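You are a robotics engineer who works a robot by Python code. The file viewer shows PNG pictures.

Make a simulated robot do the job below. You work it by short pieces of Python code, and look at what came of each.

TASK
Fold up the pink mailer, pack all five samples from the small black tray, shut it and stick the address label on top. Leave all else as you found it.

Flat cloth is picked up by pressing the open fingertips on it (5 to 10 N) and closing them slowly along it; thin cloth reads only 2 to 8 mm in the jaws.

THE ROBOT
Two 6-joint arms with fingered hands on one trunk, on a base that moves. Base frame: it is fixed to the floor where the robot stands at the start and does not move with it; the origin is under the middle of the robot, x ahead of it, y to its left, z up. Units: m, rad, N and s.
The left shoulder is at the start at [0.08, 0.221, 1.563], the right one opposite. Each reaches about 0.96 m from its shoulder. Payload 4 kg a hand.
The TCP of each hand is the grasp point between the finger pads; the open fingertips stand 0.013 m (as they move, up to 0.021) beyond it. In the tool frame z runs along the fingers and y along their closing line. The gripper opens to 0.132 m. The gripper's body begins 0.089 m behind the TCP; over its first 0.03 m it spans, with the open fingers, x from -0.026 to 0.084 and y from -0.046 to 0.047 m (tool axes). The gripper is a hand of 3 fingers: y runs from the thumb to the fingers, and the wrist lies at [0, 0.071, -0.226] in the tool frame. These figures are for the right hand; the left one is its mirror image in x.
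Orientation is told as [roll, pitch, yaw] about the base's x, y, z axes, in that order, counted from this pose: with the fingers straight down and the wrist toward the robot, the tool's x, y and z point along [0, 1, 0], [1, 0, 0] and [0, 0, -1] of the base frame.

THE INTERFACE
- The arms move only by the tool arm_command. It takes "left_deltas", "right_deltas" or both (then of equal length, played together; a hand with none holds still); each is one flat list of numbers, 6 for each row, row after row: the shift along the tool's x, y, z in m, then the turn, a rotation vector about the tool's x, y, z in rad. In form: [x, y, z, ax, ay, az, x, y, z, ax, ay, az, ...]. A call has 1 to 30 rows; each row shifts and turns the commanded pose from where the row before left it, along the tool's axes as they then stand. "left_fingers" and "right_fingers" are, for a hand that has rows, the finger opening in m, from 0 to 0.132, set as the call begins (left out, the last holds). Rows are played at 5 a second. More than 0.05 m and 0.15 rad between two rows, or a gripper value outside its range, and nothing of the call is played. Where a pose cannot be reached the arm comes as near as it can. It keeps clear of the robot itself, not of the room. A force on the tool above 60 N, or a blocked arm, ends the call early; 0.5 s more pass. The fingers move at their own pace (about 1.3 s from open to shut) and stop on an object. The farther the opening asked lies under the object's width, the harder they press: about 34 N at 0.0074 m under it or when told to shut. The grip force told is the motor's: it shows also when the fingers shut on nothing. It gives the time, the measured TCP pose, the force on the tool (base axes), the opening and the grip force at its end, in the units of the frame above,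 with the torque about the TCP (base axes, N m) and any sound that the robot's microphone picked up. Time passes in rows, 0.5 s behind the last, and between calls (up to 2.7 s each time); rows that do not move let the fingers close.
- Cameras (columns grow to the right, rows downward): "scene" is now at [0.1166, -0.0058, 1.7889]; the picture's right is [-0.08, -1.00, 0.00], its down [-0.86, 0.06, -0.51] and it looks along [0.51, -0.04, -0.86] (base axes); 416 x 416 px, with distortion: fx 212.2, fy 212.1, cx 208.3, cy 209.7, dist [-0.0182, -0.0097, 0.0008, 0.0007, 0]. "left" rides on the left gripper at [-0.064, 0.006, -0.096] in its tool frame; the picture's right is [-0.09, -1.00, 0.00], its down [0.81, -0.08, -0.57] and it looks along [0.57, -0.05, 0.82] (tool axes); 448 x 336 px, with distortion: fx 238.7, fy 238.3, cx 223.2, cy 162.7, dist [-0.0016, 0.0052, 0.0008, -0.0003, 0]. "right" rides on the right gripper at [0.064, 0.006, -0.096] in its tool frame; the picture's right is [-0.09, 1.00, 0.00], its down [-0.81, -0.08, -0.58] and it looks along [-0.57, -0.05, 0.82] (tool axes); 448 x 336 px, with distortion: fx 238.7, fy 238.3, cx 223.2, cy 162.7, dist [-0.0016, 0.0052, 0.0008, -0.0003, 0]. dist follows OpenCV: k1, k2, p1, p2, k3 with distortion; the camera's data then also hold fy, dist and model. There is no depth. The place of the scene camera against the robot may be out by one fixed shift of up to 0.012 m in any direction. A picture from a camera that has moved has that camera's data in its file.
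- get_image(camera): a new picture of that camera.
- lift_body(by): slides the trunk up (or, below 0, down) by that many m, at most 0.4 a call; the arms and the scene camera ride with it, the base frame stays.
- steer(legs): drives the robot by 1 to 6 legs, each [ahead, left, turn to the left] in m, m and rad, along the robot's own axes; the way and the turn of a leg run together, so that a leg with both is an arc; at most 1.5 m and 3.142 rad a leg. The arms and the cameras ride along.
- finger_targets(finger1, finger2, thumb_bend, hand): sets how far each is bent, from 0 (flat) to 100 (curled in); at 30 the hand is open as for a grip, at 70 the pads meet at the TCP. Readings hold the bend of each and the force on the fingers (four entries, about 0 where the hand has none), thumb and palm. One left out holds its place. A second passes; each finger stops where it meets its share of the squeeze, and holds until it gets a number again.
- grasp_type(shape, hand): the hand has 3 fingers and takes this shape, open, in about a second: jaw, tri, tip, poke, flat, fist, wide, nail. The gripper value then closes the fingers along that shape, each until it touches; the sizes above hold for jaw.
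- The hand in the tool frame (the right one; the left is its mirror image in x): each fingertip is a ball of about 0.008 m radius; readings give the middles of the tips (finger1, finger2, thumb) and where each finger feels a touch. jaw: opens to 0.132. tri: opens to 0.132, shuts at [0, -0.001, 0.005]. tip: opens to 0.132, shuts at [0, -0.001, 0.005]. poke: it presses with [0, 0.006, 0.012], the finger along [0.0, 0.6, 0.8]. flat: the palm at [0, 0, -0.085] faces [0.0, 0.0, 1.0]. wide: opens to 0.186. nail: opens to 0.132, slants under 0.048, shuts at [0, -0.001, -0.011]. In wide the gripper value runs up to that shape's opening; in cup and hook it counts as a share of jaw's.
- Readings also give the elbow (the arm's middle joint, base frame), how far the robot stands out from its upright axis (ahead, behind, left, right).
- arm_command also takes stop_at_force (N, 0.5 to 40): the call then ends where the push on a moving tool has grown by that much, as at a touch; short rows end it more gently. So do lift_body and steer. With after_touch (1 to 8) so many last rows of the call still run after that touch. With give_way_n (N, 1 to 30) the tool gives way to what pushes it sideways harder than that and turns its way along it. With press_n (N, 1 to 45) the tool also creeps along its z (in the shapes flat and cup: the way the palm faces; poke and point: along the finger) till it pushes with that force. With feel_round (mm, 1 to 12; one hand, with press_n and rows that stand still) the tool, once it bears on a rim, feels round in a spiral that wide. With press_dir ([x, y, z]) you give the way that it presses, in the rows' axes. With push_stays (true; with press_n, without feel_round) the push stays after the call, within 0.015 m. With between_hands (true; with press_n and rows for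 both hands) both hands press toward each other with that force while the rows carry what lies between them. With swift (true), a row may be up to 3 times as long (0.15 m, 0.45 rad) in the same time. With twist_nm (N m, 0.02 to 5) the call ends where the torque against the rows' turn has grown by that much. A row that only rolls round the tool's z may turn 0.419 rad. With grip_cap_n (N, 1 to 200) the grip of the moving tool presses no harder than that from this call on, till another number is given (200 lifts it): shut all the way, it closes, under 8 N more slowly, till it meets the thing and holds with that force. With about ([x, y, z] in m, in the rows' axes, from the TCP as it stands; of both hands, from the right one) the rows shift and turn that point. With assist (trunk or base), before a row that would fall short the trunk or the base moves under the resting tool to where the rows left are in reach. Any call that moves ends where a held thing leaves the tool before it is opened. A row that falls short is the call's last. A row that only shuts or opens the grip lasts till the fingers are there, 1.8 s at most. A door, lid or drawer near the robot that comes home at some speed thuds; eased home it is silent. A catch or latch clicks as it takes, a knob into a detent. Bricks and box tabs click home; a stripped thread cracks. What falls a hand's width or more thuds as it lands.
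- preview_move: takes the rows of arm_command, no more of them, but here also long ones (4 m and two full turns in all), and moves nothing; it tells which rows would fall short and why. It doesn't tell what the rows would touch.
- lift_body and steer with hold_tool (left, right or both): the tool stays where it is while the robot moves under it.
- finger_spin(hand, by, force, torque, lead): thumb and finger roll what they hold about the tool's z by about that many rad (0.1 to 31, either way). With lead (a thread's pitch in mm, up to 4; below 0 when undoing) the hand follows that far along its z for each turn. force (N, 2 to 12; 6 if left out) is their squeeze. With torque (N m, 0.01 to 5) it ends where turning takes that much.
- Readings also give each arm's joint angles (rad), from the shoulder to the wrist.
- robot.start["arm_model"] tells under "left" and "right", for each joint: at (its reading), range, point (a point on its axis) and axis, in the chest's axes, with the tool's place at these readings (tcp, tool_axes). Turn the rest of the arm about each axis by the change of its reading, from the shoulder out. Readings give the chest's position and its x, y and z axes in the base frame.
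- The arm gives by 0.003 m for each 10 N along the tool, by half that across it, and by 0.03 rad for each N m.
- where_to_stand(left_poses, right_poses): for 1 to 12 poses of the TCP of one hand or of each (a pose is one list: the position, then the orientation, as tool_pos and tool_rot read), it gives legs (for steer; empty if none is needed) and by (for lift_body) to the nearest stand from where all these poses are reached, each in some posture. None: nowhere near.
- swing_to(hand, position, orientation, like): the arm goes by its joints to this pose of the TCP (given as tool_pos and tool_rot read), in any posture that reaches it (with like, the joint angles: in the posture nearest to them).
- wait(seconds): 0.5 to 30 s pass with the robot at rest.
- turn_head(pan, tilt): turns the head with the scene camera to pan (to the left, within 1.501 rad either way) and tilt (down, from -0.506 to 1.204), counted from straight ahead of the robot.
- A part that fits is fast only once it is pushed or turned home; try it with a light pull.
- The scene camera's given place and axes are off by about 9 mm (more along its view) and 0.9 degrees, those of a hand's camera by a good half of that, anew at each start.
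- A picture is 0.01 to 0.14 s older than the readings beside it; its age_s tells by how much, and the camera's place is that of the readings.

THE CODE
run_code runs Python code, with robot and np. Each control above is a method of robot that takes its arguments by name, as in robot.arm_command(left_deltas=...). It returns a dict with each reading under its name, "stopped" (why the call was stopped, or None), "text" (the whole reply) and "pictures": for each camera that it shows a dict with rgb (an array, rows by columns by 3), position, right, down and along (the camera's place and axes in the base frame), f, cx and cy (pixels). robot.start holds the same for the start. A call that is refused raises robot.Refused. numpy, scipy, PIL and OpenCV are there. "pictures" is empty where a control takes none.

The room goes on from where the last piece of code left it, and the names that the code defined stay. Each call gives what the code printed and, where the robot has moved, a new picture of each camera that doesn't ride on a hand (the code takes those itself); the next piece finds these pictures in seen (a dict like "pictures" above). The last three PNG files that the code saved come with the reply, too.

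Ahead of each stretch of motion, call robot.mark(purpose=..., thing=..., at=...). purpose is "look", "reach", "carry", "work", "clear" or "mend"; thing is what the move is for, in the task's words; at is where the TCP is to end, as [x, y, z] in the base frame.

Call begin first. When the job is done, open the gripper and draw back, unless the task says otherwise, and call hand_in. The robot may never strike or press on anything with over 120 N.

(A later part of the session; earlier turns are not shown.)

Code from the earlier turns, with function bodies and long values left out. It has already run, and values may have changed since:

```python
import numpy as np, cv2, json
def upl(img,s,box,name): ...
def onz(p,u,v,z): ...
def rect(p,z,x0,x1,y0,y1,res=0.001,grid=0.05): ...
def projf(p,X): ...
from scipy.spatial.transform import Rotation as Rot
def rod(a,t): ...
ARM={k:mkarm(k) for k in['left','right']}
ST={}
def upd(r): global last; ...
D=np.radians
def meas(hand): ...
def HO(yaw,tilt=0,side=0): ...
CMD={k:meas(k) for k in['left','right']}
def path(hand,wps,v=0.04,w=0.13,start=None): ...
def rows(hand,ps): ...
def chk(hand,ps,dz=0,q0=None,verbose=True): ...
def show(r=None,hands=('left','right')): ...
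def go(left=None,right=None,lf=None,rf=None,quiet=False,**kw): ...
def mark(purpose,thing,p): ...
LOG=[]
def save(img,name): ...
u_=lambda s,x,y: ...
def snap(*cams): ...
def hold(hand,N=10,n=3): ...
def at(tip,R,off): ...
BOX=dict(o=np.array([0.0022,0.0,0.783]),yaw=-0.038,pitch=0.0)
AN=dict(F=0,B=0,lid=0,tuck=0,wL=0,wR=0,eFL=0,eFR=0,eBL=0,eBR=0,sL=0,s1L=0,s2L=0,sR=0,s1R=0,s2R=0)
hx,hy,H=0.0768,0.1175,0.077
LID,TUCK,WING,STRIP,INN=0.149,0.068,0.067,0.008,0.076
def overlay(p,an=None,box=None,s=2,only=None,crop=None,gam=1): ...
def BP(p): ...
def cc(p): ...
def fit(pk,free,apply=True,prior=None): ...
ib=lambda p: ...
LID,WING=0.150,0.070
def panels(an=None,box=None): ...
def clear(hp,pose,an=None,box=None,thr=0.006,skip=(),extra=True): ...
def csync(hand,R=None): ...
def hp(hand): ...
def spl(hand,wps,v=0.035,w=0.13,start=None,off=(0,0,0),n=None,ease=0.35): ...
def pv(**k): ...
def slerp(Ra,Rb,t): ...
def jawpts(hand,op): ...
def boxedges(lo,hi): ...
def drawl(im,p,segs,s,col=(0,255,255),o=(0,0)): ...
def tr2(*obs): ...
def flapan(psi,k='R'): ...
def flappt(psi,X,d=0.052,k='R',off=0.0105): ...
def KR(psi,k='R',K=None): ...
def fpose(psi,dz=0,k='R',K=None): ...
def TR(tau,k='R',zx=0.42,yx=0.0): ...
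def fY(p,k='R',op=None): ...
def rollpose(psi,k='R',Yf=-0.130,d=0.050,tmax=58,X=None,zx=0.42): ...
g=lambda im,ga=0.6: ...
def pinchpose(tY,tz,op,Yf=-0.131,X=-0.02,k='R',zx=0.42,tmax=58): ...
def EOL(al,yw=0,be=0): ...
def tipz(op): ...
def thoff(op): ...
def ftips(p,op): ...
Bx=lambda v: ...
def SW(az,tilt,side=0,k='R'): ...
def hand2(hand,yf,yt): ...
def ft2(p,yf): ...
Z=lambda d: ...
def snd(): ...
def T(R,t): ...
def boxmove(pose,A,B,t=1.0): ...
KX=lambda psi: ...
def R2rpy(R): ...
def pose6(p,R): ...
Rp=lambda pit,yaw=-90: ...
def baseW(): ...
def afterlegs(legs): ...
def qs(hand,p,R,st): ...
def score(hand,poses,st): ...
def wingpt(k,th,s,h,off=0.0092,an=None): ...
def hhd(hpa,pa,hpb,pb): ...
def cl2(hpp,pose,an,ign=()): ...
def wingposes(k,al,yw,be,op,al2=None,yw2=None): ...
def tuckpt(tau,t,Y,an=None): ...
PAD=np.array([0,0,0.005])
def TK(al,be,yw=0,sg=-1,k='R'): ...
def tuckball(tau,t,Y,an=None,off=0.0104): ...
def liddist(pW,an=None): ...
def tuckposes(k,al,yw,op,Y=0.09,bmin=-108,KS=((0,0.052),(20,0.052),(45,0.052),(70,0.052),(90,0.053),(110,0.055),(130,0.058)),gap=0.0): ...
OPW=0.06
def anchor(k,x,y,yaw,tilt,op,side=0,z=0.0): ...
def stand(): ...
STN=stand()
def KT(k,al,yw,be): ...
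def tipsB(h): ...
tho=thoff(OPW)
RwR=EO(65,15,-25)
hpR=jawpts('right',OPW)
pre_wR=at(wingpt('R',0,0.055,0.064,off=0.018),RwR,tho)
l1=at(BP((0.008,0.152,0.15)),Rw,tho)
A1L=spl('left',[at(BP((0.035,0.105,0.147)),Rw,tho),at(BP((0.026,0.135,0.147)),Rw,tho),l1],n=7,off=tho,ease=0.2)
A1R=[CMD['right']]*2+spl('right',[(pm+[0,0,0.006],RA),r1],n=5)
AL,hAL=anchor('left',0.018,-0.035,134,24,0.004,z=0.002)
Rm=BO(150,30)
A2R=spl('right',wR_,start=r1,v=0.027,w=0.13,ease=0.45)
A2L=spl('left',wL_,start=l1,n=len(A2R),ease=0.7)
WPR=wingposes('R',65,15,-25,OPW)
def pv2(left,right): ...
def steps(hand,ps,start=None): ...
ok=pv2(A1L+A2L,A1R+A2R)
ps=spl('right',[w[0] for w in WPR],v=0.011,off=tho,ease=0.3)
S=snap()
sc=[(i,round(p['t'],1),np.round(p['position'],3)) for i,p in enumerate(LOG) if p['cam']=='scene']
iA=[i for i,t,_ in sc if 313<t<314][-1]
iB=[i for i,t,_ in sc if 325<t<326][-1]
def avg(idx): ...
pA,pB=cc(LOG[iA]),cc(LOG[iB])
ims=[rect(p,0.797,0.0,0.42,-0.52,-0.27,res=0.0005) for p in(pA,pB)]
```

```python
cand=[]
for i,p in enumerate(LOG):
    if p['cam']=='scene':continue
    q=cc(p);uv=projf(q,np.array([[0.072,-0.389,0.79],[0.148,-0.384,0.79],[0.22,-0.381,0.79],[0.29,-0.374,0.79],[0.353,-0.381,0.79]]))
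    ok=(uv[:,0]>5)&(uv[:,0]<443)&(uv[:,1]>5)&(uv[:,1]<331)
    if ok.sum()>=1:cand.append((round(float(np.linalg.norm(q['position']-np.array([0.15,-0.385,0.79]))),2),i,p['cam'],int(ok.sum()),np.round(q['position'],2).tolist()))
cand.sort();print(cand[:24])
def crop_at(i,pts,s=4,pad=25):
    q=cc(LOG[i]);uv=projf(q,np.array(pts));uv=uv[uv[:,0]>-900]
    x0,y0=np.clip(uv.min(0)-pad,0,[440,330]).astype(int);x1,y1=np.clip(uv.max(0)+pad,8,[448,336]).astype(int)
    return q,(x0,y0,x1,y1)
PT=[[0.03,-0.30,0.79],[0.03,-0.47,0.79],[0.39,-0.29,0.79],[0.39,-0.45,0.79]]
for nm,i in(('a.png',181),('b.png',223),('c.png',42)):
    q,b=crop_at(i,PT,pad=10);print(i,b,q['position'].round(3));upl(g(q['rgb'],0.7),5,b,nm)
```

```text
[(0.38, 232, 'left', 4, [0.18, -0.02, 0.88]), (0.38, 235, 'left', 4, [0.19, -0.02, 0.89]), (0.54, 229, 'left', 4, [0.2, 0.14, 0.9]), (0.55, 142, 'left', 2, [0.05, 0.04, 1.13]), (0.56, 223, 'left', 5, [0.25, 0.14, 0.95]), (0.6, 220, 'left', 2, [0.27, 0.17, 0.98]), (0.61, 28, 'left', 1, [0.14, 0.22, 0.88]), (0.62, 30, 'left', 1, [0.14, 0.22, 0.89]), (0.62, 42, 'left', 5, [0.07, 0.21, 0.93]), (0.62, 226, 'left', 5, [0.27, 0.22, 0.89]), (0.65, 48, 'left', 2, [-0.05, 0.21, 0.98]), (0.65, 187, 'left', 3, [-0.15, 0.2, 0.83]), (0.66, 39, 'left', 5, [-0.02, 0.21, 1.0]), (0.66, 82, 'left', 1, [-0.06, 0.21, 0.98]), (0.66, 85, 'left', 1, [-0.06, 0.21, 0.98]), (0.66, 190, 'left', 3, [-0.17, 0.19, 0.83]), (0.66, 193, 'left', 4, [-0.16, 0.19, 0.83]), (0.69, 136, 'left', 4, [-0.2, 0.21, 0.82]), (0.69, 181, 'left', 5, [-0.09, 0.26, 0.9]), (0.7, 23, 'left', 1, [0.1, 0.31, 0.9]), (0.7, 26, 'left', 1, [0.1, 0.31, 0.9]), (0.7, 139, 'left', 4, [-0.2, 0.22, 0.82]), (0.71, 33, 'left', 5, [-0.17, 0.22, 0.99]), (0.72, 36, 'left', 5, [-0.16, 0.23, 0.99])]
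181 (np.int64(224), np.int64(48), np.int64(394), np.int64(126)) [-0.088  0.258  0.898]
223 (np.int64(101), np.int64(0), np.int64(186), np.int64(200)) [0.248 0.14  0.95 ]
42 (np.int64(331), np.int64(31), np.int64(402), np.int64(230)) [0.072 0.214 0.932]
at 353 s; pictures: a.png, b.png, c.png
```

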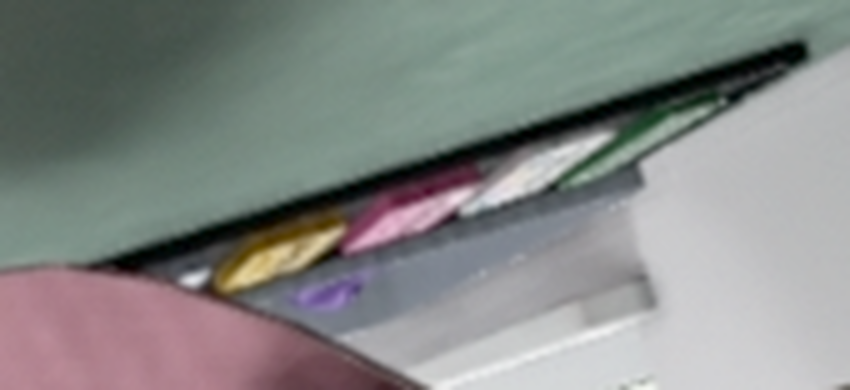

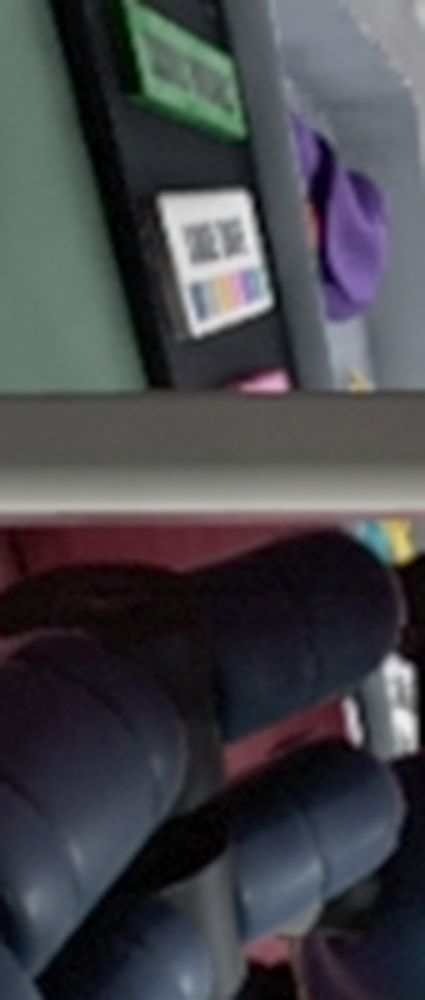

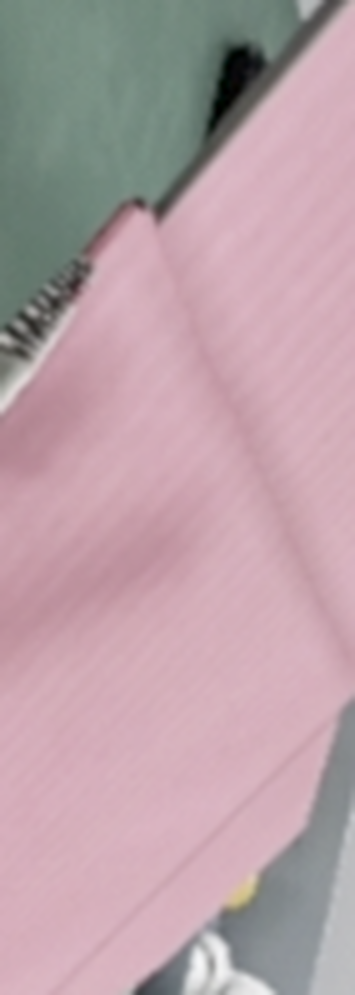

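```python
SM={'silver':dict(c=np.array([0.0735,-0.389]),yaw=-1.,L=0.086,W=0.054,t=0.011),'gold':dict(c=np.array([0.148,-0.385]),yaw=1.,L=0.086,W=0.054,t=0.011),
    'rose':dict(c=np.array([0.222,-0.381]),yaw=4.,L=0.086,W=0.054,t=0.011),'chart':dict(c=np.array([0.290,-0.374]),yaw=7.,L=0.113,W=0.052,t=0.009),'green':dict(c=np.array([0.354,-0.381]),yaw=2.,L=0.116,W=0.034,t=0.011)}
ZF=0.784
def PK(yaw,pit):return rod([0,0,1],D(yaw))@rod([0,1,0],-D(pit))@HO(-90)
def smsegs(s):
    R=rod([0,0,1],D(s['yaw']));return [(R@a+np.r_[s['c'],0],R@b+np.r_[s['c'],0]) for a,b in boxedges((-s['W']/2,-s['L']/2,ZF),(s['W']/2,s['L']/2,ZF+s['t']))]
AN.update(wR=76,wL=74,lid=0)
LA=AL[1];csync('left',LA);pmL=meas('left')[0];print(ib(CMD['left'][0]))
r1=at(BP((0.006,-0.152,0.15)),RwR,tho)
B1R=spl('right',[at(BP((0.035,-0.105,0.147)),RwR,tho),at(BP((0.022,-0.135,0.147)),RwR,tho),r1],n=7,off=tho,ease=0.2)
l1=(BP((0.002,-0.022,0.06)),LA)
B1L=[CMD['left']]*2+spl('left',[(pmL+[0,0,0.006],LA),l1],n=5)
RcL=EOL(70,22,-25);parkL=(BP((0.03,0.205,0.165)),RcL)
B2Lw=[(BP((-0.04,0.04,0.125)),Rm),(BP((-0.04,0.135,0.145)),slerp(Rm,RcL,0.55)),parkL]
s=SM['silver'];hov=(np.r_[s['c'],0.845],PK(s['yaw'],4))
B2R=spl('right',[(np.array([0.10,-0.31,0.915]),slerp(RwR,hov[1],0.5)),(np.r_[s['c']+[0.002,0.006],0.88],slerp(RwR,hov[1],0.92)),hov],start=r1,v=0.03,w=0.135,ease=0.3)
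B2L=spl('left',B2Lw,start=l1,n=len(B2R),ease=0.5)
hR=jawpts('right',0.105)
for i in range(len(B2R)):
    a=jawpts('left',min(0.05,0.004+0.018*(i+2)))
    print(i,ib(B2L[i][0]).round(3),cl2(a,B2L[i],{},ign=[('base','')]),B2R[i][0].round(3),cl2(hR,B2R[i],{}),clear(hR,B2R[i],thr=0.04,skip=list(panels())))
chk('left',B1L+B2L);chk('right',B1R+B2R);print(steps('left',B1L+B2L),steps('right',B1R+B2R),pv2(B1L+B2L,B1R+B2R))
```

```text
[ 0.0184 -0.0345  0.0054]
0 [-0.008 -0.01   0.075] (17.6, 'F/f2p') [ 0.123 -0.238  0.918] (17.9, 'wR/thd') []
1 [-0.022  0.004  0.094] (10.9, 'F/f2m') [ 0.12  -0.248  0.918] (23.8, 'wR/thd') []
2 [-0.034  0.022  0.113] (15.2, 'F/f2d') [ 0.117 -0.259  0.918] (31.5, 'wR/thd') []
3 [-0.04   0.04   0.125] (21.2, 'F/f2d') [ 0.113 -0.271  0.917] (40.8, 'wR/thd') []
4 [-0.04   0.06   0.131] (27.4, 'F/f2d') [ 0.108 -0.284  0.917] (51.5, 'wR/thd') []
5 [-0.041  0.081  0.135] (24.3, 's1L/f1d') [ 0.104 -0.298  0.916] (63.5, 'wR/thd') []
6 [-0.041  0.101  0.139] (25.5, 's1L/f1d') [ 0.099 -0.312  0.915] (76.6, 'wR/thd') []
7 [-0.04   0.12   0.142] (21.2, 'wL/thm') [ 0.094 -0.328  0.912] (92.2, 'wR/thd') []
8 [-0.04   0.139  0.146] (18.4, 'wL/thm') [ 0.088 -0.345  0.907] (99, '') []
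9 [-0.031  0.156  0.15 ] (19.6, 'wL/thd') [ 0.083 -0.36   0.9  ] (99, '') []
10 [-0.016  0.172  0.155] (21.5, 'wL/thd') [ 0.079 -0.373  0.892] (99, '') []
11 [0.001 0.185 0.159] (33.5, 'wL/thd') [ 0.076 -0.382  0.882] (99, '') []
12 [0.017 0.197 0.162] (48.2, 'wL/thd') [ 0.074 -0.386  0.867] (99, '') []
13 [0.03  0.205 0.165] (59.7, 'wL/thd') [ 0.074 -0.389  0.845] (99, '') ['tray/f2d 36']
left n 21 min margin 0.30 at 10 max step 0.22 q end [ 0.45  0.56  0.    1.05  1.61 -1.68  2.62]
right n 21 min margin -0.12 at 18 max step 0.12 q end [ 0.35  0.09  0.    1.97  0.81 -2.08  1.64]
(np.float64(0.028), 0.136) (np.float64(0.022), 0.13) right hand would fall short: row 17, 18, 19 (row 17: joint 5 at its end (1 is at the shoulder); short by 0.018 m and 0.122 rad; the last pose is in reach with the trunk moved by 0.05 m; with assist the robot looks for a place from which the rows are in reach)
left fingertips at the last pose, as now bent (base frame): [[0.848, 0.232, 0.931], [0.835, 0.232, 0.952], [0.858, 0.221, 0.952]]
right fingertips at the last pose, as now bent (base frame): [[0.591, -0.285, 0.841], [0.568, -0.277, 0.838], [0.603, -0.207, 0.841]]
at 353 s; pictures: scene
```

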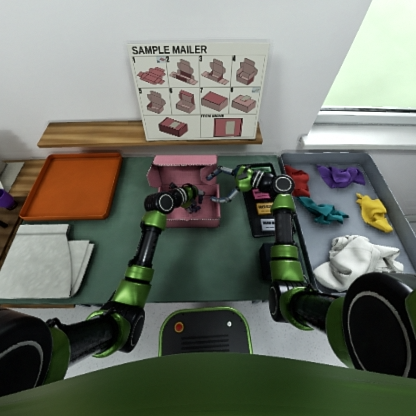

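```python
def qline(P,st):
    o=[]
    for p_,R in P:
        q,m,sl=qs('right',p_,R,st)
        o.append('  --- ' if q is None else '%5.2f%s'%(m,'abcdefg'[int(np.argmin(np.where(np.arange(7)==2,9,np.minimum(q-ARM['right']['rng'][:,0],ARM['right']['rng'][:,1]-q))))]))
    return ' '.join(o)
by=np.degrees(BOX['yaw'])
print('cols: 5 picks | silver hover .83 | transit x3 | back, front')
for pit in(4,8):
  for dy in(0,-0.07):
    for cz in(1.2,1.25,1.312,1.37,1.42):
        P=[(np.r_[s['c'],0.797],PK(s['yaw'],pit)) for s in SM.values()]+[(np.r_[SM['silver']['c'],0.83],PK(0,pit)),(np.array([0.09,-0.3,0.88]),PK(0,20)),(BP((-0.045,-0.12,0.112)),PK(0,20)),(BP((-0.04,0,0.10)),PK(0,20)),(BP((0.028,0,0.02)),PK(by,20)),(BP((-0.028,0,0.014)),PK(by,8))]
        print(pit,dy,cz,qline(P,(STN[0],STN[1]+dy,STN[2],cz)))
```

```text
cols: 5 picks | silver hover .83 | transit x3 | back, front
4 0 1.2 -0.20f -0.13f -0.07f  0.03f  0.23f -0.27f -0.06f  0.06f  0.24f  0.48f  0.32f
4 0 1.25 -0.10f -0.04f  0.02f  0.12f  0.34f -0.18f  0.05f  0.19f  0.36f  0.60f  0.44f
4 0 1.312  0.02f  0.08f  0.15f  0.25f   ---  -0.06f  0.19f  0.35f  0.52f  0.75f  0.58f
4 0 1.37  0.15f  0.20f  0.27f  0.41f   ---   0.07f  0.33f  0.49f  0.67f  0.89f  0.72f
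4 0 1.42  0.26f  0.31f  0.40f   ---    ---   0.17f  0.44f  0.61f  0.80f  1.02f  0.84f
4 -0.07 1.2 -0.10f -0.05f  0.00f  0.08f  0.27f -0.17f  0.03f  0.14f  0.32f  0.57f  0.42f
4 -0.07 1.25  0.00f  0.04f  0.09f  0.18f  0.37f -0.08f  0.16f  0.27f  0.45f  0.68f  0.53f
4 -0.07 1.312  0.13f  0.17f  0.22f  0.31f  0.38d  0.05f  0.31f  0.44f  0.60f  0.84f  0.68f
4 -0.07 1.37  0.26f  0.29f  0.34f  0.45f   ---   0.18f  0.45f  0.58f  0.75f  0.98f  0.82f
4 -0.07 1.42  0.37f  0.40f  0.46f  0.35d   ---   0.28f  0.57f  0.70d  0.88f  1.12f  0.95f
8 0 1.2 -0.16f -0.10f -0.03f  0.05f  0.23f -0.23f -0.06f  0.06f  0.24f  0.48f  0.32f
8 0 1.25 -0.06f -0.01f  0.06f  0.14f  0.34f -0.14f  0.05f  0.19f  0.36f  0.60f  0.44f
8 0 1.312  0.07f  0.12f  0.18f  0.27f  0.49d -0.01f  0.19f  0.35f  0.52f  0.75f  0.58f
8 0 1.37  0.19f  0.24f  0.30f  0.42f   ---   0.11f  0.33f  0.49f  0.67f  0.89f  0.72f
8 0 1.42  0.30f  0.35f  0.42f  0.45d   ---   0.22f  0.44f  0.61f  0.80f  1.02f  0.84f
8 -0.07 1.2 -0.06f -0.01f  0.04f  0.11f  0.28f -0.13f  0.03f  0.14f  0.32f  0.57f  0.42f
8 -0.07 1.25  0.05f  0.08f  0.13f  0.20f  0.38f -0.03f  0.16f  0.27f  0.45f  0.68f  0.53f
8 -0.07 1.312  0.18f  0.21f  0.25f  0.33f  0.54f  0.10f  0.31f  0.44f  0.60f  0.84f  0.68f
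8 -0.07 1.37  0.31f  0.33f  0.38f  0.47f   ---   0.23f  0.45f  0.58f  0.75f  0.98f  0.82f
8 -0.07 1.42  0.42f  0.44f  0.49f  0.58d   ---   0.33f  0.57f  0.70d  0.88f  1.12f  0.95f
at 353 s; pictures: none, as the robot has not moved
```

```python
l1=(BP((0.008,-0.025,0.032)),LA)
B1L=[CMD['left']]*3+spl('left',[(pmL+[0,0,0.005],LA),l1],n=4)
r1=at(BP((0.0,-0.158,0.145)),RwR,tho)
B1R=spl('right',[at(BP((0.035,-0.105,0.147)),RwR,tho),at(BP((0.02,-0.135,0.147)),RwR,tho),r1],n=7,off=tho,ease=0.2)
for dz in(0,0.035,0.07):print(cl2(hAL,(l1[0]+[0,0,dz],LA),{},ign=[('base','')]),cl2(hpR,(r1[0]+[0,0,dz],RwR),{}))
mark('clear','mailer right wing',r1[0])
r=go(left=B1L,right=B1R,quiet=True);print(r['stopped'])
z0=ST['chest position'][2]
mark('clear','mailer',l1[0]+[0,0,0.07])
r=upd(robot.lift_body(by=0.07));print(z0,ST['chest position'])
csync('left',LA);csync('right',RwR);show();STN=stand()
S=snap()
save(overlay(S['scene'],s=5,crop=(90,100,330,300),gam=0.8),'a.png')
save(overlay(S['right'],s=2,gam=0.7),'c.png');save(overlay(S['left'],s=2,gam=0.6),'b.png')
```

```text
(31.0, 'F/f2p') (29.4, 'wR/thd')
(35.7, 'F/f2p') (30.5, 'wR/thd')
(22.8, 'tuck/wrist') (34.0, 'wR/thd')
None
1.3114 [0.2213, 0.151, 1.3808]
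left W [ 0.1637 -0.0902  0.8855] err [ 0.8 -0.7  0.9] 0.001 F [-0.7 -0.4  0.8] open 0.0034 grip 0.1 ff [0.0, 0.0, 0.1, 0.1, 0.2, 0.0]
right W [ 0.1216 -0.2351  0.9832] err [ 0.9  0.4 -0.2] 0.003 F [ 0.2 -0.   0.8] open 0.0599 grip 0.0 ff [0.0, 0.0, 0.1, 0.0, 0.0, 0.0]
t 356.8
at 357 s; pictures: scene, a.png, c.png, b.png
```

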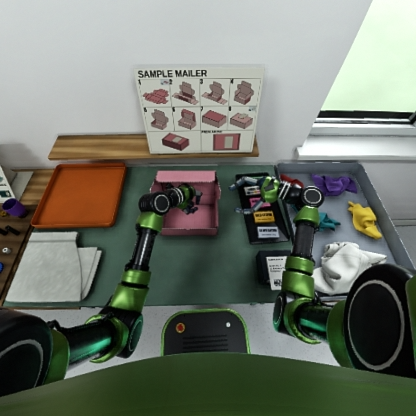

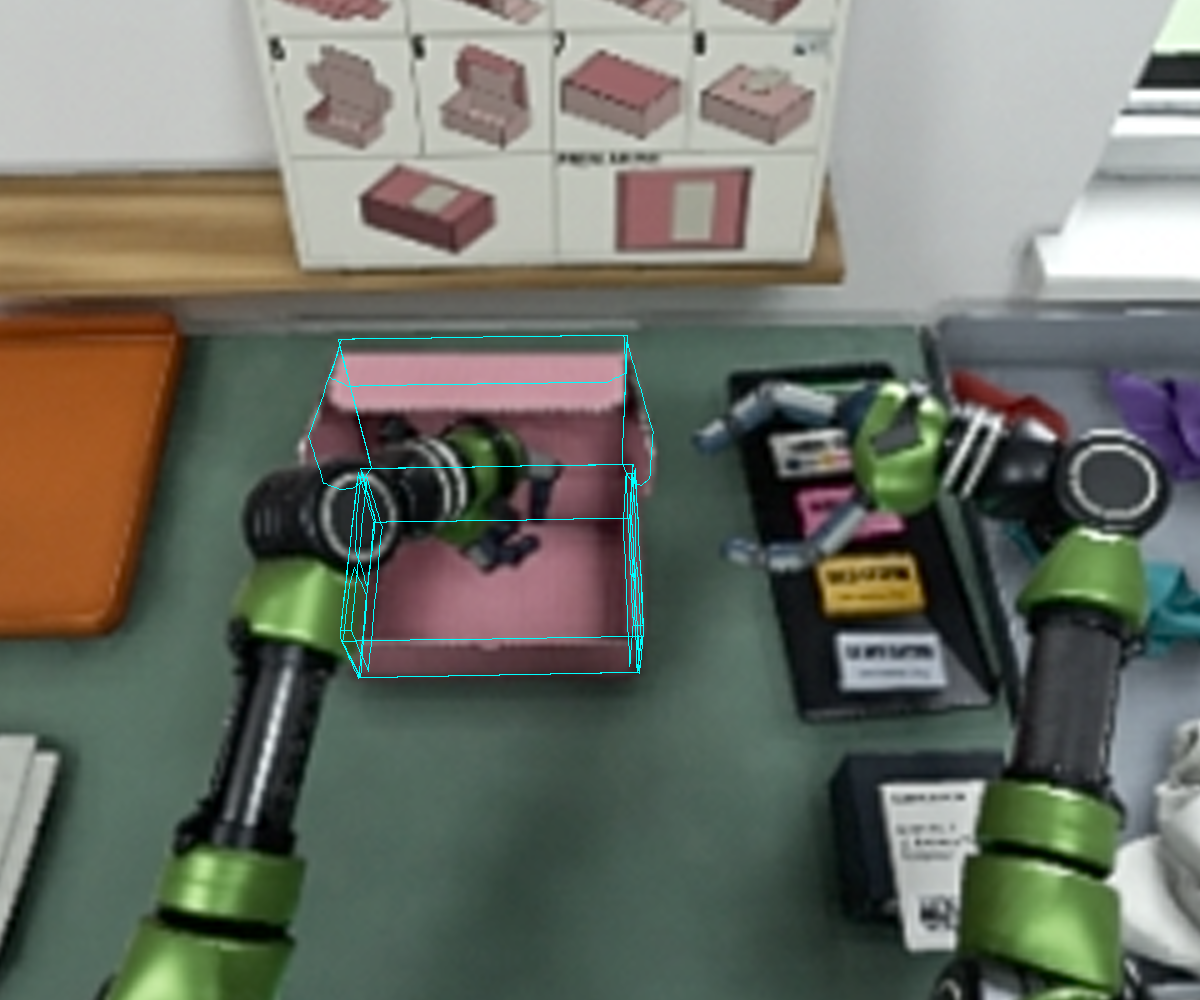

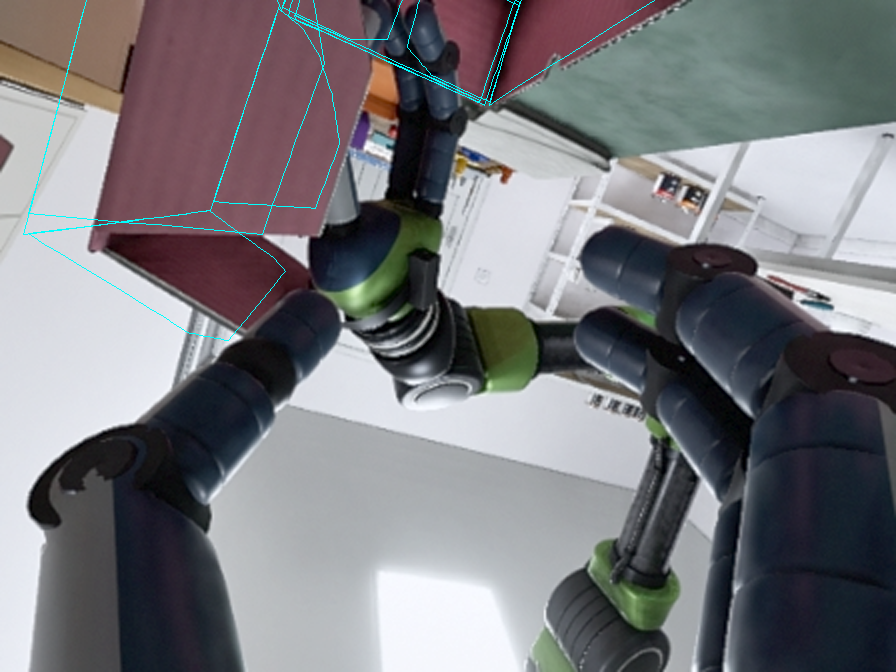

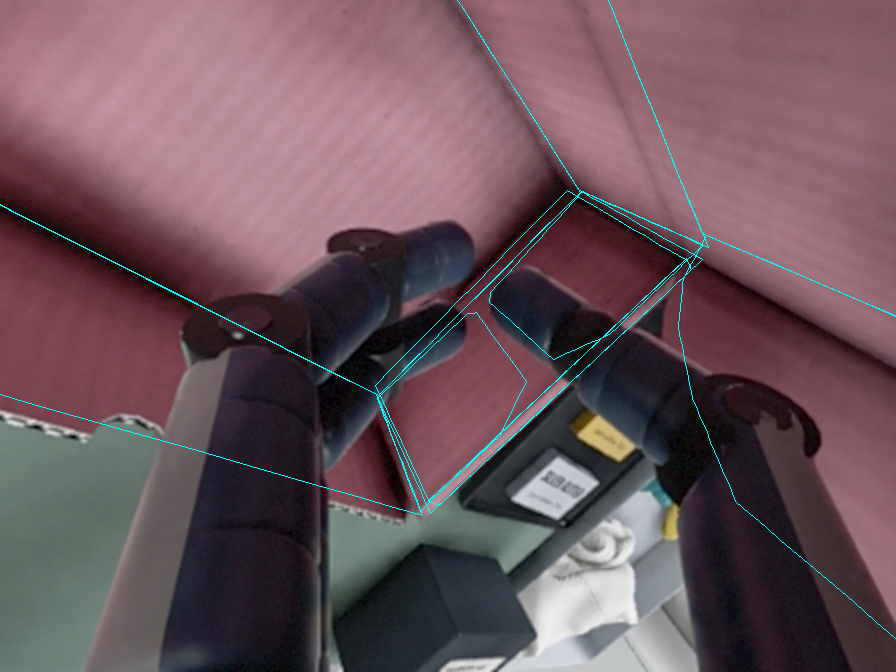

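```python
o5=(90,100)
fit([(S['scene'],5,'lid',(LID,0.1065),(337,354),o5),(S['scene'],5,'lid',(LID,-0.1065),(628,353),o5),(S['scene'],5,'tuck',(TUCK,0.0),(482,409),o5),
     (S['right'],2,'lid',(LID,-0.1065),(92,250)),(S['right'],2,'wR',(WING,0.119),(312,234)),(S['right'],2,'tuck',(TUCK,0.089),(320,290)),
     (S['scene'],5,'wL',(WING,-0.119),(301,446),o5),(S['scene'],5,'wR',(WING,0.119),(652,448),o5),
     (S['left'],2,'F',(H,0.116),(408,520))],['lid','tuck','wL','wR','F'])
save(overlay(S['scene'],s=5,crop=(130,150,250,250),gam=0.8),'a.png')
save(overlay(S['right'],s=2,gam=0.7),'c.png')
print(cl2(hp('left'),meas('left'),{}))
```

```text
{'lid': 7.3, 'tuck': 66.5, 'wL': 67.4, 'wR': 72.4, 'F': 81.6} res [-0.4  0.9 -0.   0.2 -1.3 -0.8 -0.7  2.   0.5 -5.2 -4.7 -5.5 -0.5  2.3
  1.4  1.2  1.1  2. ]
(4.6, 'tuck/wrist')
at 357 s; pictures: a.png, c.png
```

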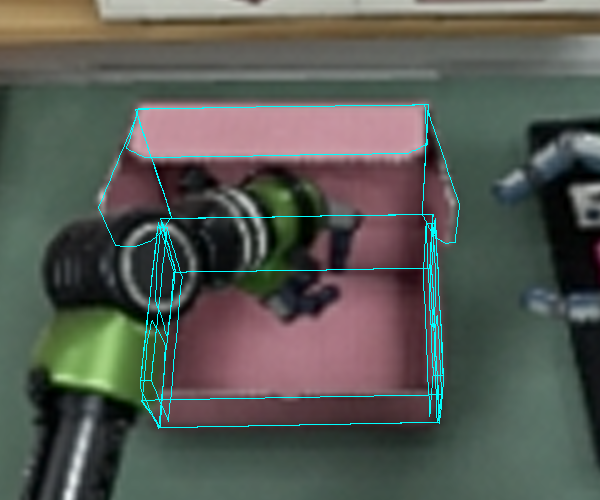

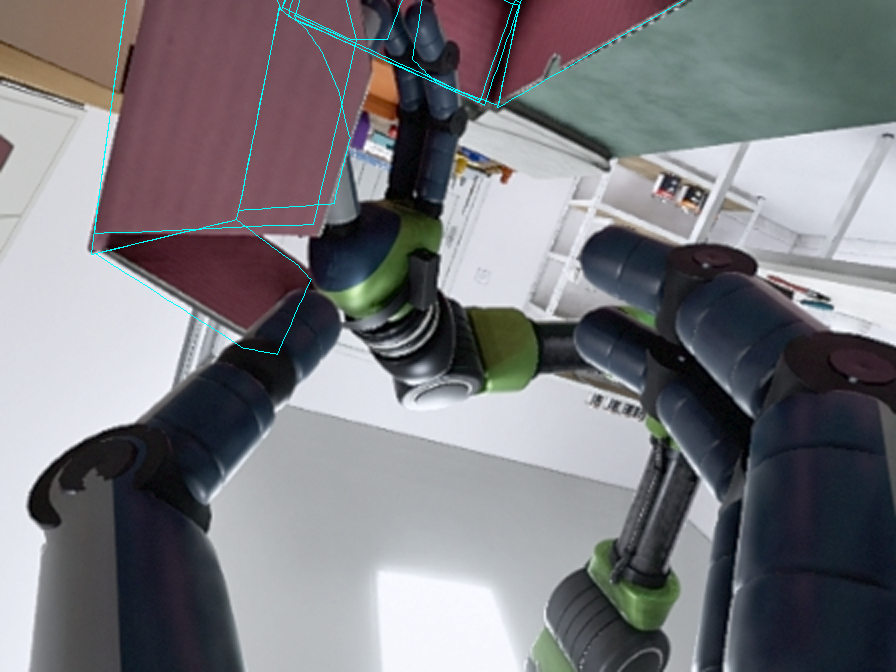

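```python
AN.update(tuck=71,wL=68,wR=73,lid=7.3,F=82)
parkL=(BP((0.02,0.21,0.165)),RcL)
B2Lw=[(BP((-0.035,0.0,0.125)),slerp(LA,Rm,0.6)),(BP((-0.055,0.06,0.135)),Rm),(BP((-0.052,0.145,0.15)),slerp(Rm,RcL,0.55)),parkL]
s=SM['silver'];hov=(np.r_[s['c'],0.832],PK(s['yaw'],7))
B2R=spl('right',[(np.array([0.10,-0.32,0.93]),slerp(RwR,hov[1],0.5)),(np.r_[s['c']+[0.003,0.006],0.865],slerp(RwR,hov[1],0.9)),hov],v=0.03,w=0.135,ease=0.35)
B2L=spl('left',B2Lw,n=len(B2R),ease=0.4)
hR=jawpts('right',0.105)
for i in range(len(B2R)):
    a=jawpts('left',min(0.05,0.004+0.018*(i+2)))
    print(i,ib(B2L[i][0]).round(3),cl2(a,B2L[i],{},ign=[('base','')]),B2R[i][0].round(3),cl2(hR,B2R[i],{}),clear(hR,B2R[i],thr=0.03,skip=list(panels())))
mL,_=chk('left',B2L);mR,_=chk('right',B2R);ok=pv2(B2L,B2R);print(steps('left',B2L),steps('right',B2R),ok)
mc=min(cl2(jawpts('left',0.05),p_,{},ign=[('base','')])[0] for p_ in B2L)
if ok=='ok' and steps('left',B2L)[1]<0.15 and mc>5:
    mark('reach','silver sample',hov[0])
    r=go(left=B2L,right=B2R,lf=0.05,rf=0.104)
    S=snap()
    im=cv2.resize(g(S['right']['rgb'],0.7),None,fx=2.5,fy=2.5,interpolation=cv2.INTER_CUBIC)
    save(drawl(im,S['right'],sum([smsegs(s) for s in SM.values()],[]),2.5),'c.png')
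    save(overlay(S['left'],s=2,gam=0.7),'b.png');save(overlay(S['scene'],s=5,crop=(110,130,310,290),gam=0.8),'a.png')
```

```text
0 [-0.013 -0.018  0.113] (19.8, 'tuck/cam') [ 0.119 -0.244  0.979] (32.5, 'wR/thd') []
1 [-0.031 -0.004  0.123] (30.2, 'F/f2d') [ 0.117 -0.255  0.974] (35.0, 'wR/thd') []
2 [-0.045  0.019  0.129] (27.1, 'F/f2d') [ 0.114 -0.267  0.967] (38.3, 'wR/thd') []
3 [-0.054  0.052  0.134] (28.0, 'F/f2d') [ 0.111 -0.279  0.96 ] (44.1, 'wR/thd') []
4 [-0.055  0.076  0.138] (28.9, 's1L/f1d') [ 0.108 -0.293  0.951] (52.9, 'wR/thd') []
5 [-0.055  0.095  0.141] (29.1, 's1L/f1d') [ 0.104 -0.306  0.941] (64.1, 'wR/thd') []
6 [-0.055  0.112  0.144] (32.8, 'wL/thp') [ 0.1  -0.32  0.93] (76.4, 'wR/thd') []
7 [-0.053  0.128  0.147] (23.5, 'wL/thm') [ 0.095 -0.335  0.919] (90.6, 'wR/thd') []
8 [-0.052  0.144  0.15 ] (20.6, 'wL/thm') [ 0.09  -0.35   0.908] (99, '') []
9 [-0.046  0.16   0.153] (21.3, 'wL/thm') [ 0.085 -0.363  0.896] (99, '') []
10 [-0.031  0.175  0.157] (21.3, 'wL/thd') [ 0.08  -0.374  0.882] (99, '') []
11 [-0.013  0.189  0.16 ] (29.8, 'wL/thd') [ 0.077 -0.382  0.868] (99, '') []
12 [0.005 0.201 0.163] (44.9, 'wL/thd') [ 0.075 -0.386  0.851] (99, '') []
13 [0.02  0.21  0.165] (59.4, 'wL/thd') [ 0.074 -0.389  0.832] (99, '') ['tray/f2d 22']
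left n 14 min margin 0.30 at 13 max step 0.23 q end [ 0.47  0.58  0.    0.8   1.58 -1.71  2.4 ]
right n 14 min margin 0.05 at 10 max step 0.12 q end [ 0.36 -0.    0.    1.83  0.74 -1.88  1.42]
(np.float64(0.035), 0.137) (np.float64(0.02), 0.132) ok
left W [0.1825 0.145  0.9476] err [ 1.6 -0.1  0.1] 0.002 F [ 0.1  0.1 -0.1] open 0.0489 grip 0.0 ff [0.0, 0.0, 0.0, 0.0, 0.0, 0.0]
right W [ 0.0741 -0.3909  0.8345] err [ 0.6 -1.9  2.5] 0.002 F [1.2 0.7 1. ] open 0.103 grip 0.0 ff [0.1, 0.1, 0.1, 0.0, 0.0, 0.1]
  > left joints allow a turn about the tool's z of: [0.524, -0.524]
  > right joints allow a turn about the tool's z of: [1.571, -0.175]
t 361.0
at 361 s; pictures: scene, c.png, b.png, a.png
```

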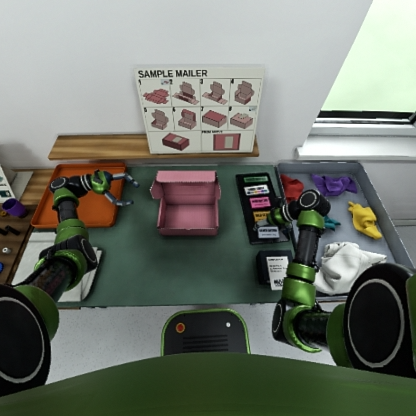

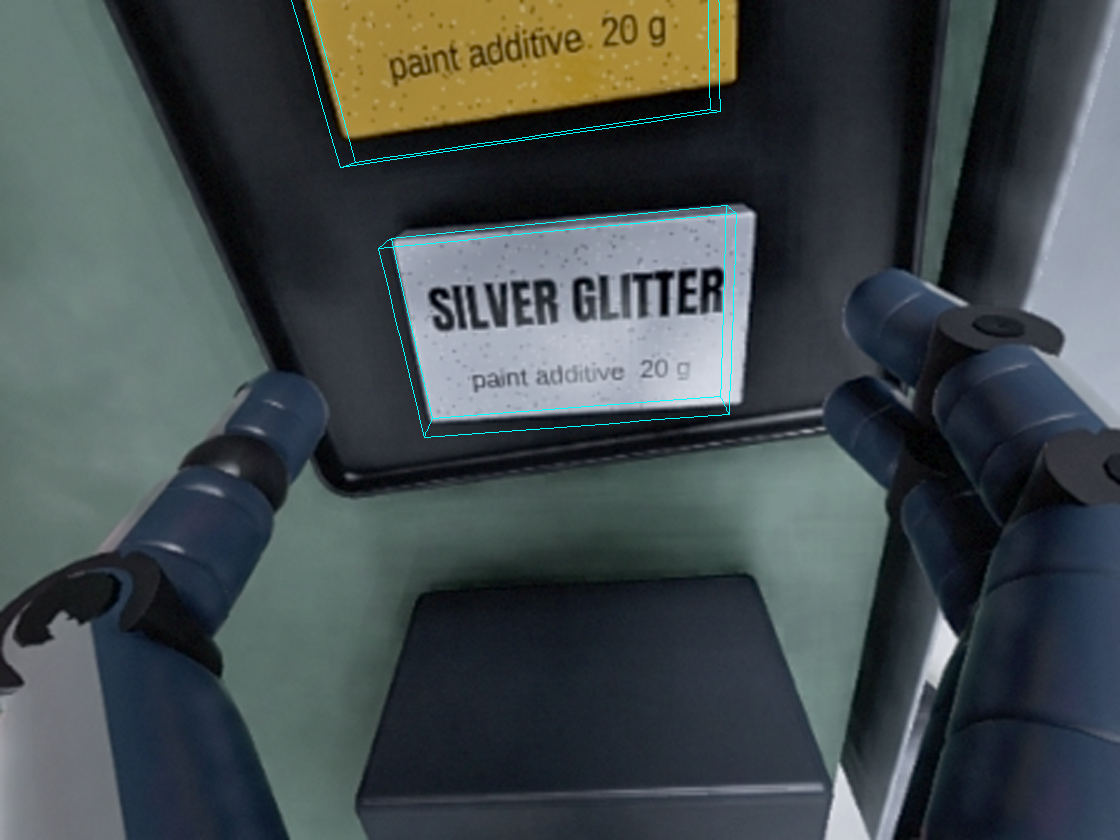

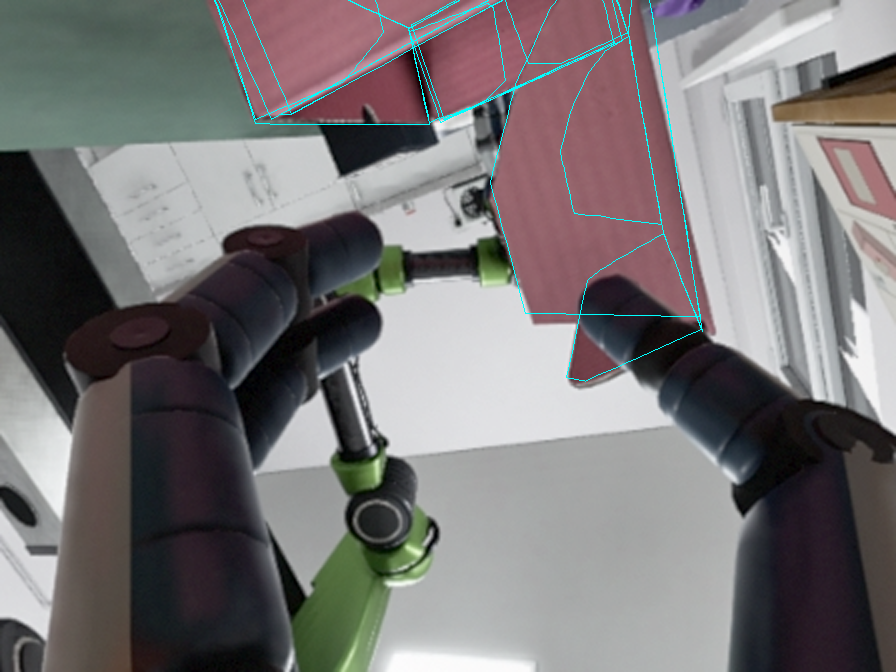

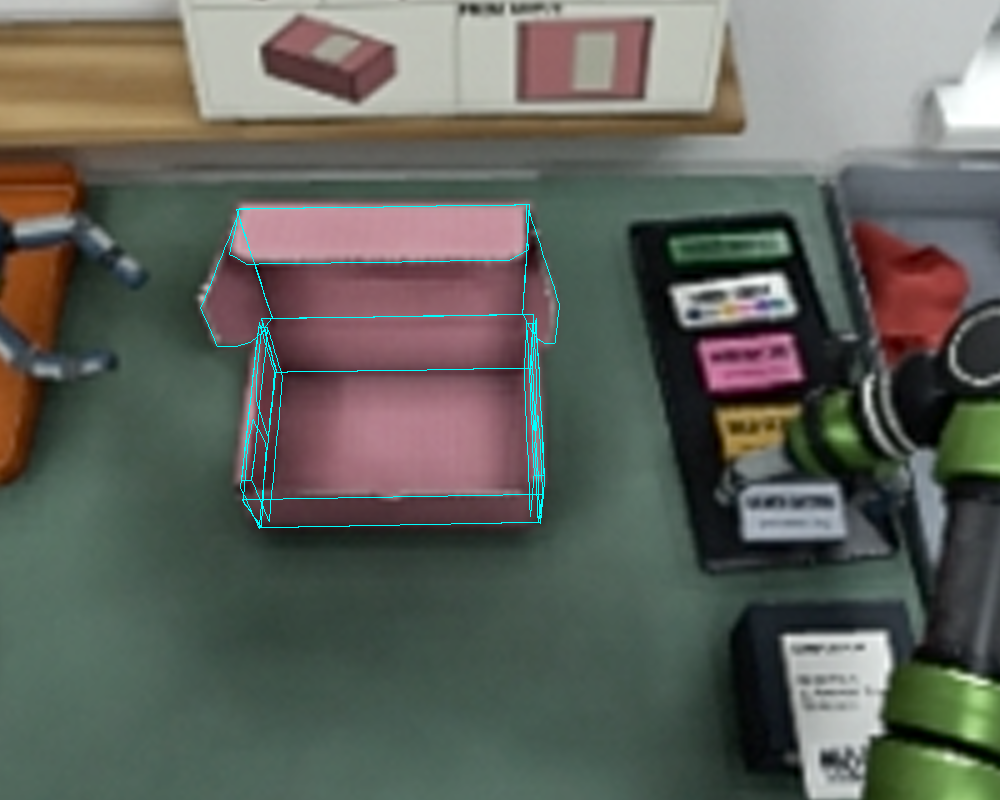

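```python
p=S['right'];print(p['position'])
C4=[(394,241),(755,211),(744,404),(428,423)]
def quad(p,C,z,s=2.5):
    Q=np.array([onz(p,*u_(s,*c),z) for c in C]);e=(Q[1]-Q[0]+Q[2]-Q[3])/2;w=(Q[0]-Q[3]+Q[1]-Q[2])/2
    return Q,dict(c=Q.mean(0)[:2].round(4),L=round(np.linalg.norm(e),4),W=round(np.linalg.norm(w),4),yaw=round(np.degrees(np.arctan2(e[0],-e[1])),1))
for z in(0.790,0.795,0.80):
    Q,d=quad(p,C4,z);print(z,d)
    for t in(0.008,0.012):print('   bottom corner at',(projf(p,Q[1]-[0,0,t])[0]*2.5+0.75).round(0))
upl(g(p['rgb'],0.55),8,(270,65,400,190),'a.png')
print([onz(p,*u_(2.5,*c),0.795).round(4) for c in((345,138),(737,80))])
```

```text
[ 0.1298 -0.3983  0.9404]
0.79 {'c': array([ 0.0737, -0.3925]), 'L': np.float64(0.09), 'W': np.float64(0.0528), 'yaw': np.float64(-1.9)}
   bottom corner at [747. 205.]
   bottom corner at [743. 203.]
0.795 {'c': array([ 0.0755, -0.3927]), 'L': np.float64(0.087), 'W': np.float64(0.0511), 'yaw': np.float64(-1.9)}
   bottom corner at [746. 205.]
   bottom corner at [742. 202.]
0.8 {'c': array([ 0.0774, -0.3929]), 'L': np.float64(0.084), 'W': np.float64(0.0493), 'yaw': np.float64(-1.9)}
   bottom corner at [746. 205.]
   bottom corner at [742. 202.]
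[array([ 0.1261, -0.3454,  0.795 ]), array([ 0.1273, -0.4321,  0.795 ])]
at 361 s; pictures: a.png
```

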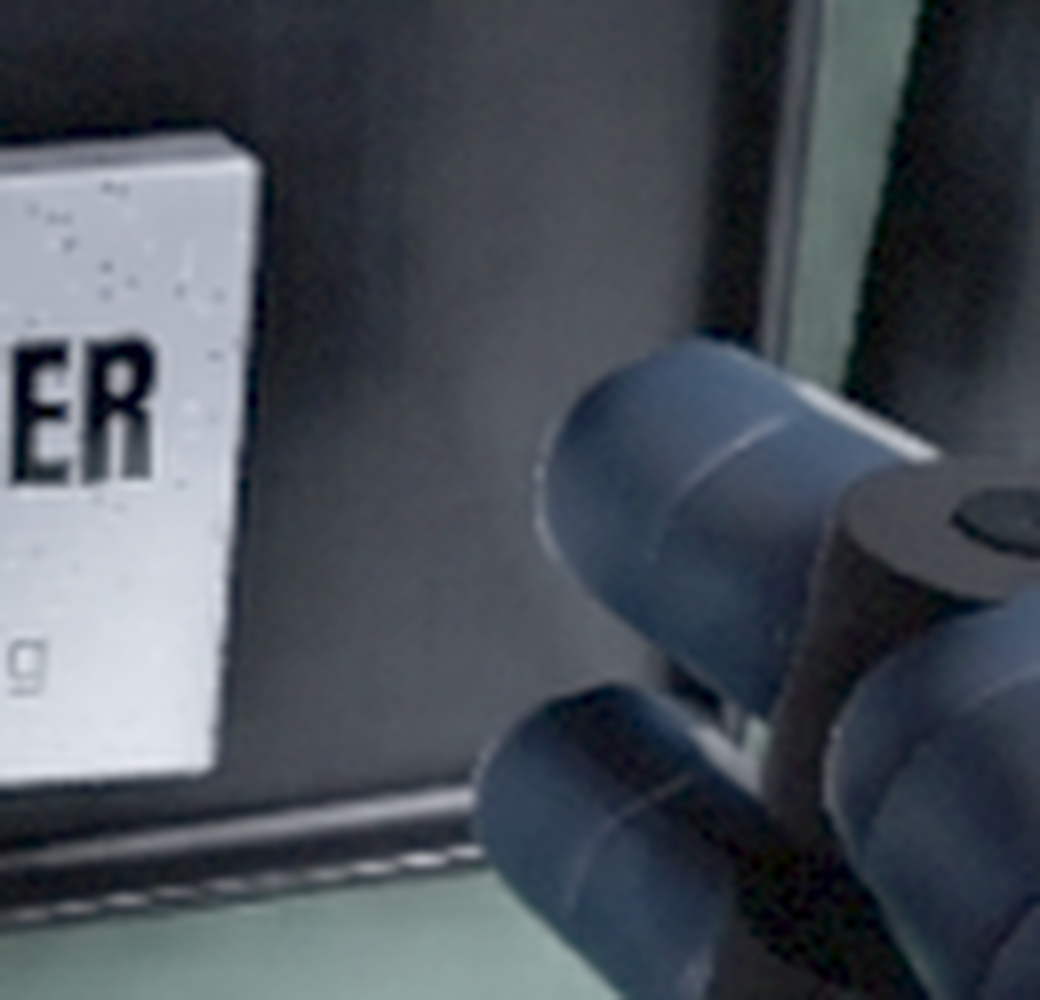

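```python
SM['silver'].update(c=np.array([0.0757,-0.3927]),yaw=-1.9,L=0.087,W=0.051,t=0.012)
for k in('gold','rose'):SM[k].update(L=0.087,W=0.051,t=0.012)
SM['gold'].update(c=np.array([0.1522,-0.3885]),yaw=0.8)
for k in('rose','chart','green'):SM[k]['c']=SM[k]['c']+[0.003,-0.003]
s=SM['silver'];R=PK(s['yaw'],5)
bias=meas('right')[0]-CMD['right'][0];print(bias)
tgt=at(np.r_[s['c'],0.7885]-[0,-0.001,0.001],R,PAD)
mid=(tgt[0]+[0,0,0.022],R)
ps=path('right',[(mid[0],R,3),(tgt[0],R,6)])
print(pv(right=ps))
mark('reach','silver sample',tgt[0])
r=go(right=ps,stop_at_force=2.5)
def tipsW(h):return np.array([meas(h)[0]+meas(h)[1]@np.array(t) for t in ST[h+'_fingertips']]).round(4)
print(tipsW('right'),ST.get('right_touch'))
```

```text
[ 0.0006 -0.0019  0.0025]
{'right': 'ok'}
STOPPED: stopped in row 9 (right hand): the force on the tool changed by as much as was asked; the commanded pose now lies on the row's line, as far along as the tool got
left W [0.183  0.1446 0.9475] err [ 2.1 -0.5  0. ] 0.002 F [-0.  -0.2 -0.1] open 0.0489 grip 0.1 ff [0.0, 0.0, 0.1, 0.0, 0.1, 0.0]
right W [ 0.0752 -0.3911  0.8   ] err [-0.1  0.6  7.5] 0.005 F [-0.3  0.1  0.4] open 0.1041 grip 0.0 ff [0.0, 0.7, 0.1, 0.1, 0.0, 0.1]
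  > right joints allow a turn about the tool's z of: [1.571, -0.175]
  > stopped in row 9 (right hand): the force on the tool changed by as much as was asked; the commanded pose now lies on the row's line, as far along as the tool got
t 363.5
[[ 0.0848 -0.4515  0.7949]
 [ 0.0623 -0.4508  0.7948]
 [ 0.0773 -0.3298  0.7952]] [None, [-0.0164, 0.0648, 0.0137], None]
at 364 s; pictures: scene
```

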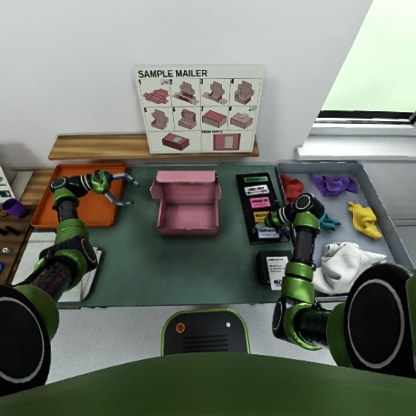

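```python
p1=S['right'];S=snap('right');p2=S['right'];print(ST['right_fingertips'])
im=cv2.resize(g(p2['rgb'],0.6),None,fx=2.5,fy=2.5,interpolation=cv2.INTER_CUBIC)
save(drawl(im,p2,sum([smsegs(s) for s in SM.values()],[]),2.5),'c.png')
```

```text
[[0.011, 0.0601, 0.0061], [-0.0115, 0.06, 0.0043], [-0.0001, -0.0614, 0.0047]]
at 364 s; pictures: c.png
```

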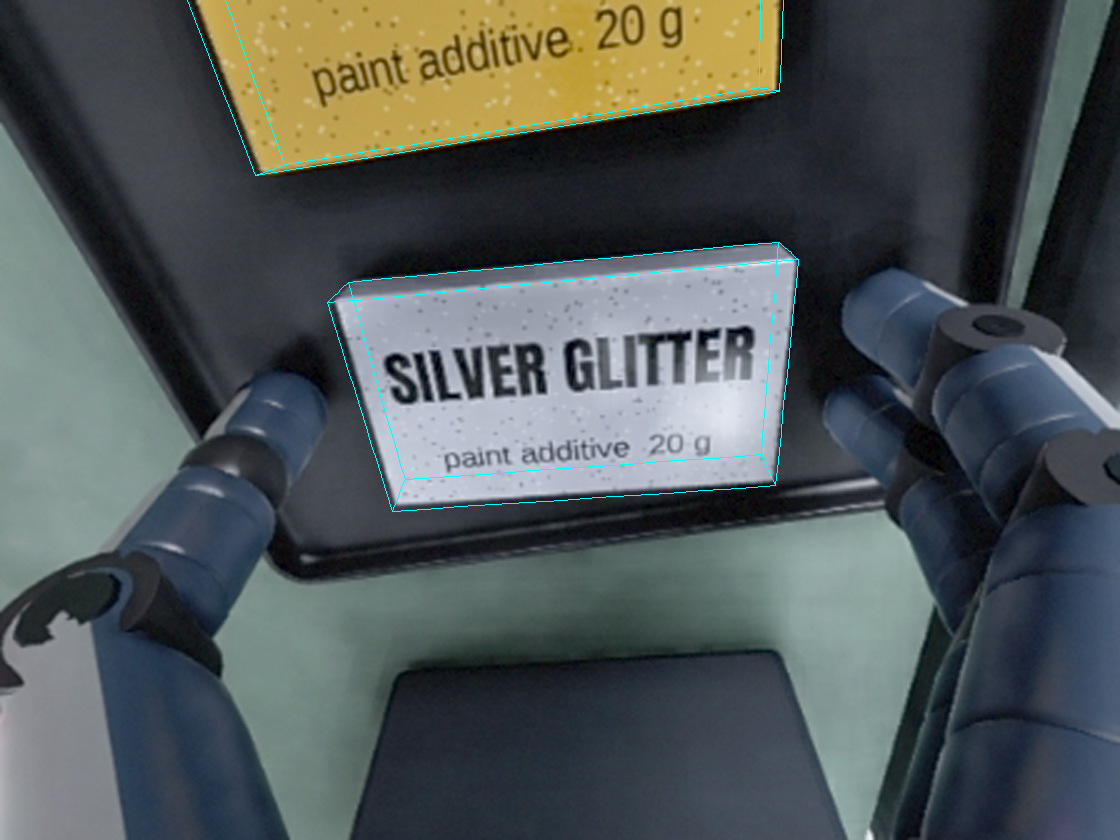

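```python
c=csync('right',R);print(c,meas('right')[0])
e=(c+[0,-0.0005,-0.0015],R)
mark('reach','silver sample',e[0])
r=go(right=[e,e,e,e],rf=0.06,grip_cap_n=12)
print(tipsW('right'),ST['right_fingertips'],ST.get('right_touch'))
S=snap('right');im=cv2.resize(g(S['right']['rgb'],0.6),None,fx=2,fy=2,interpolation=cv2.INTER_CUBIC)
save(drawl(im,S['right'],sum([smsegs(s) for s in SM.values()],[]),2),'c.png')
```

```text
[ 0.0756 -0.392   0.799 ] [ 0.0752 -0.3911  0.8   ]
left W [0.1826 0.1451 0.9475] err [ 1.6 -0.   0. ] 0.004 F [-0.6 -0.9  0.6] open 0.0489 grip 0.0 ff [0.0, 0.0, 0.0, 0.0, 0.0, 0.0]
right W [ 0.0749 -0.3913  0.7999] err [-0.7  1.2  2.4] 0.006 F [ 0.2 -0.3  4.3] open 0.0784 grip 12.2 ff [6.4, 9.4, 0.1, 0.1, 11.7, 0.1]
  > right joints allow a turn about the tool's z of: [1.571, -0.175]
t 364.8
[[ 0.0858 -0.4423  0.7958]
 [ 0.0619 -0.441   0.7944]
 [ 0.0763 -0.3453  0.796 ]] [[0.012, 0.0506, 0.0054], [-0.012, 0.0501, 0.0047], [-0.0003, -0.046, 0.0037]] [[0.0115, 0.0452, 0.0053], [-0.0135, 0.0487, 0.0093], [0.0001, -0.0401, 0.0046]]
at 365 s; pictures: scene, c.png
```

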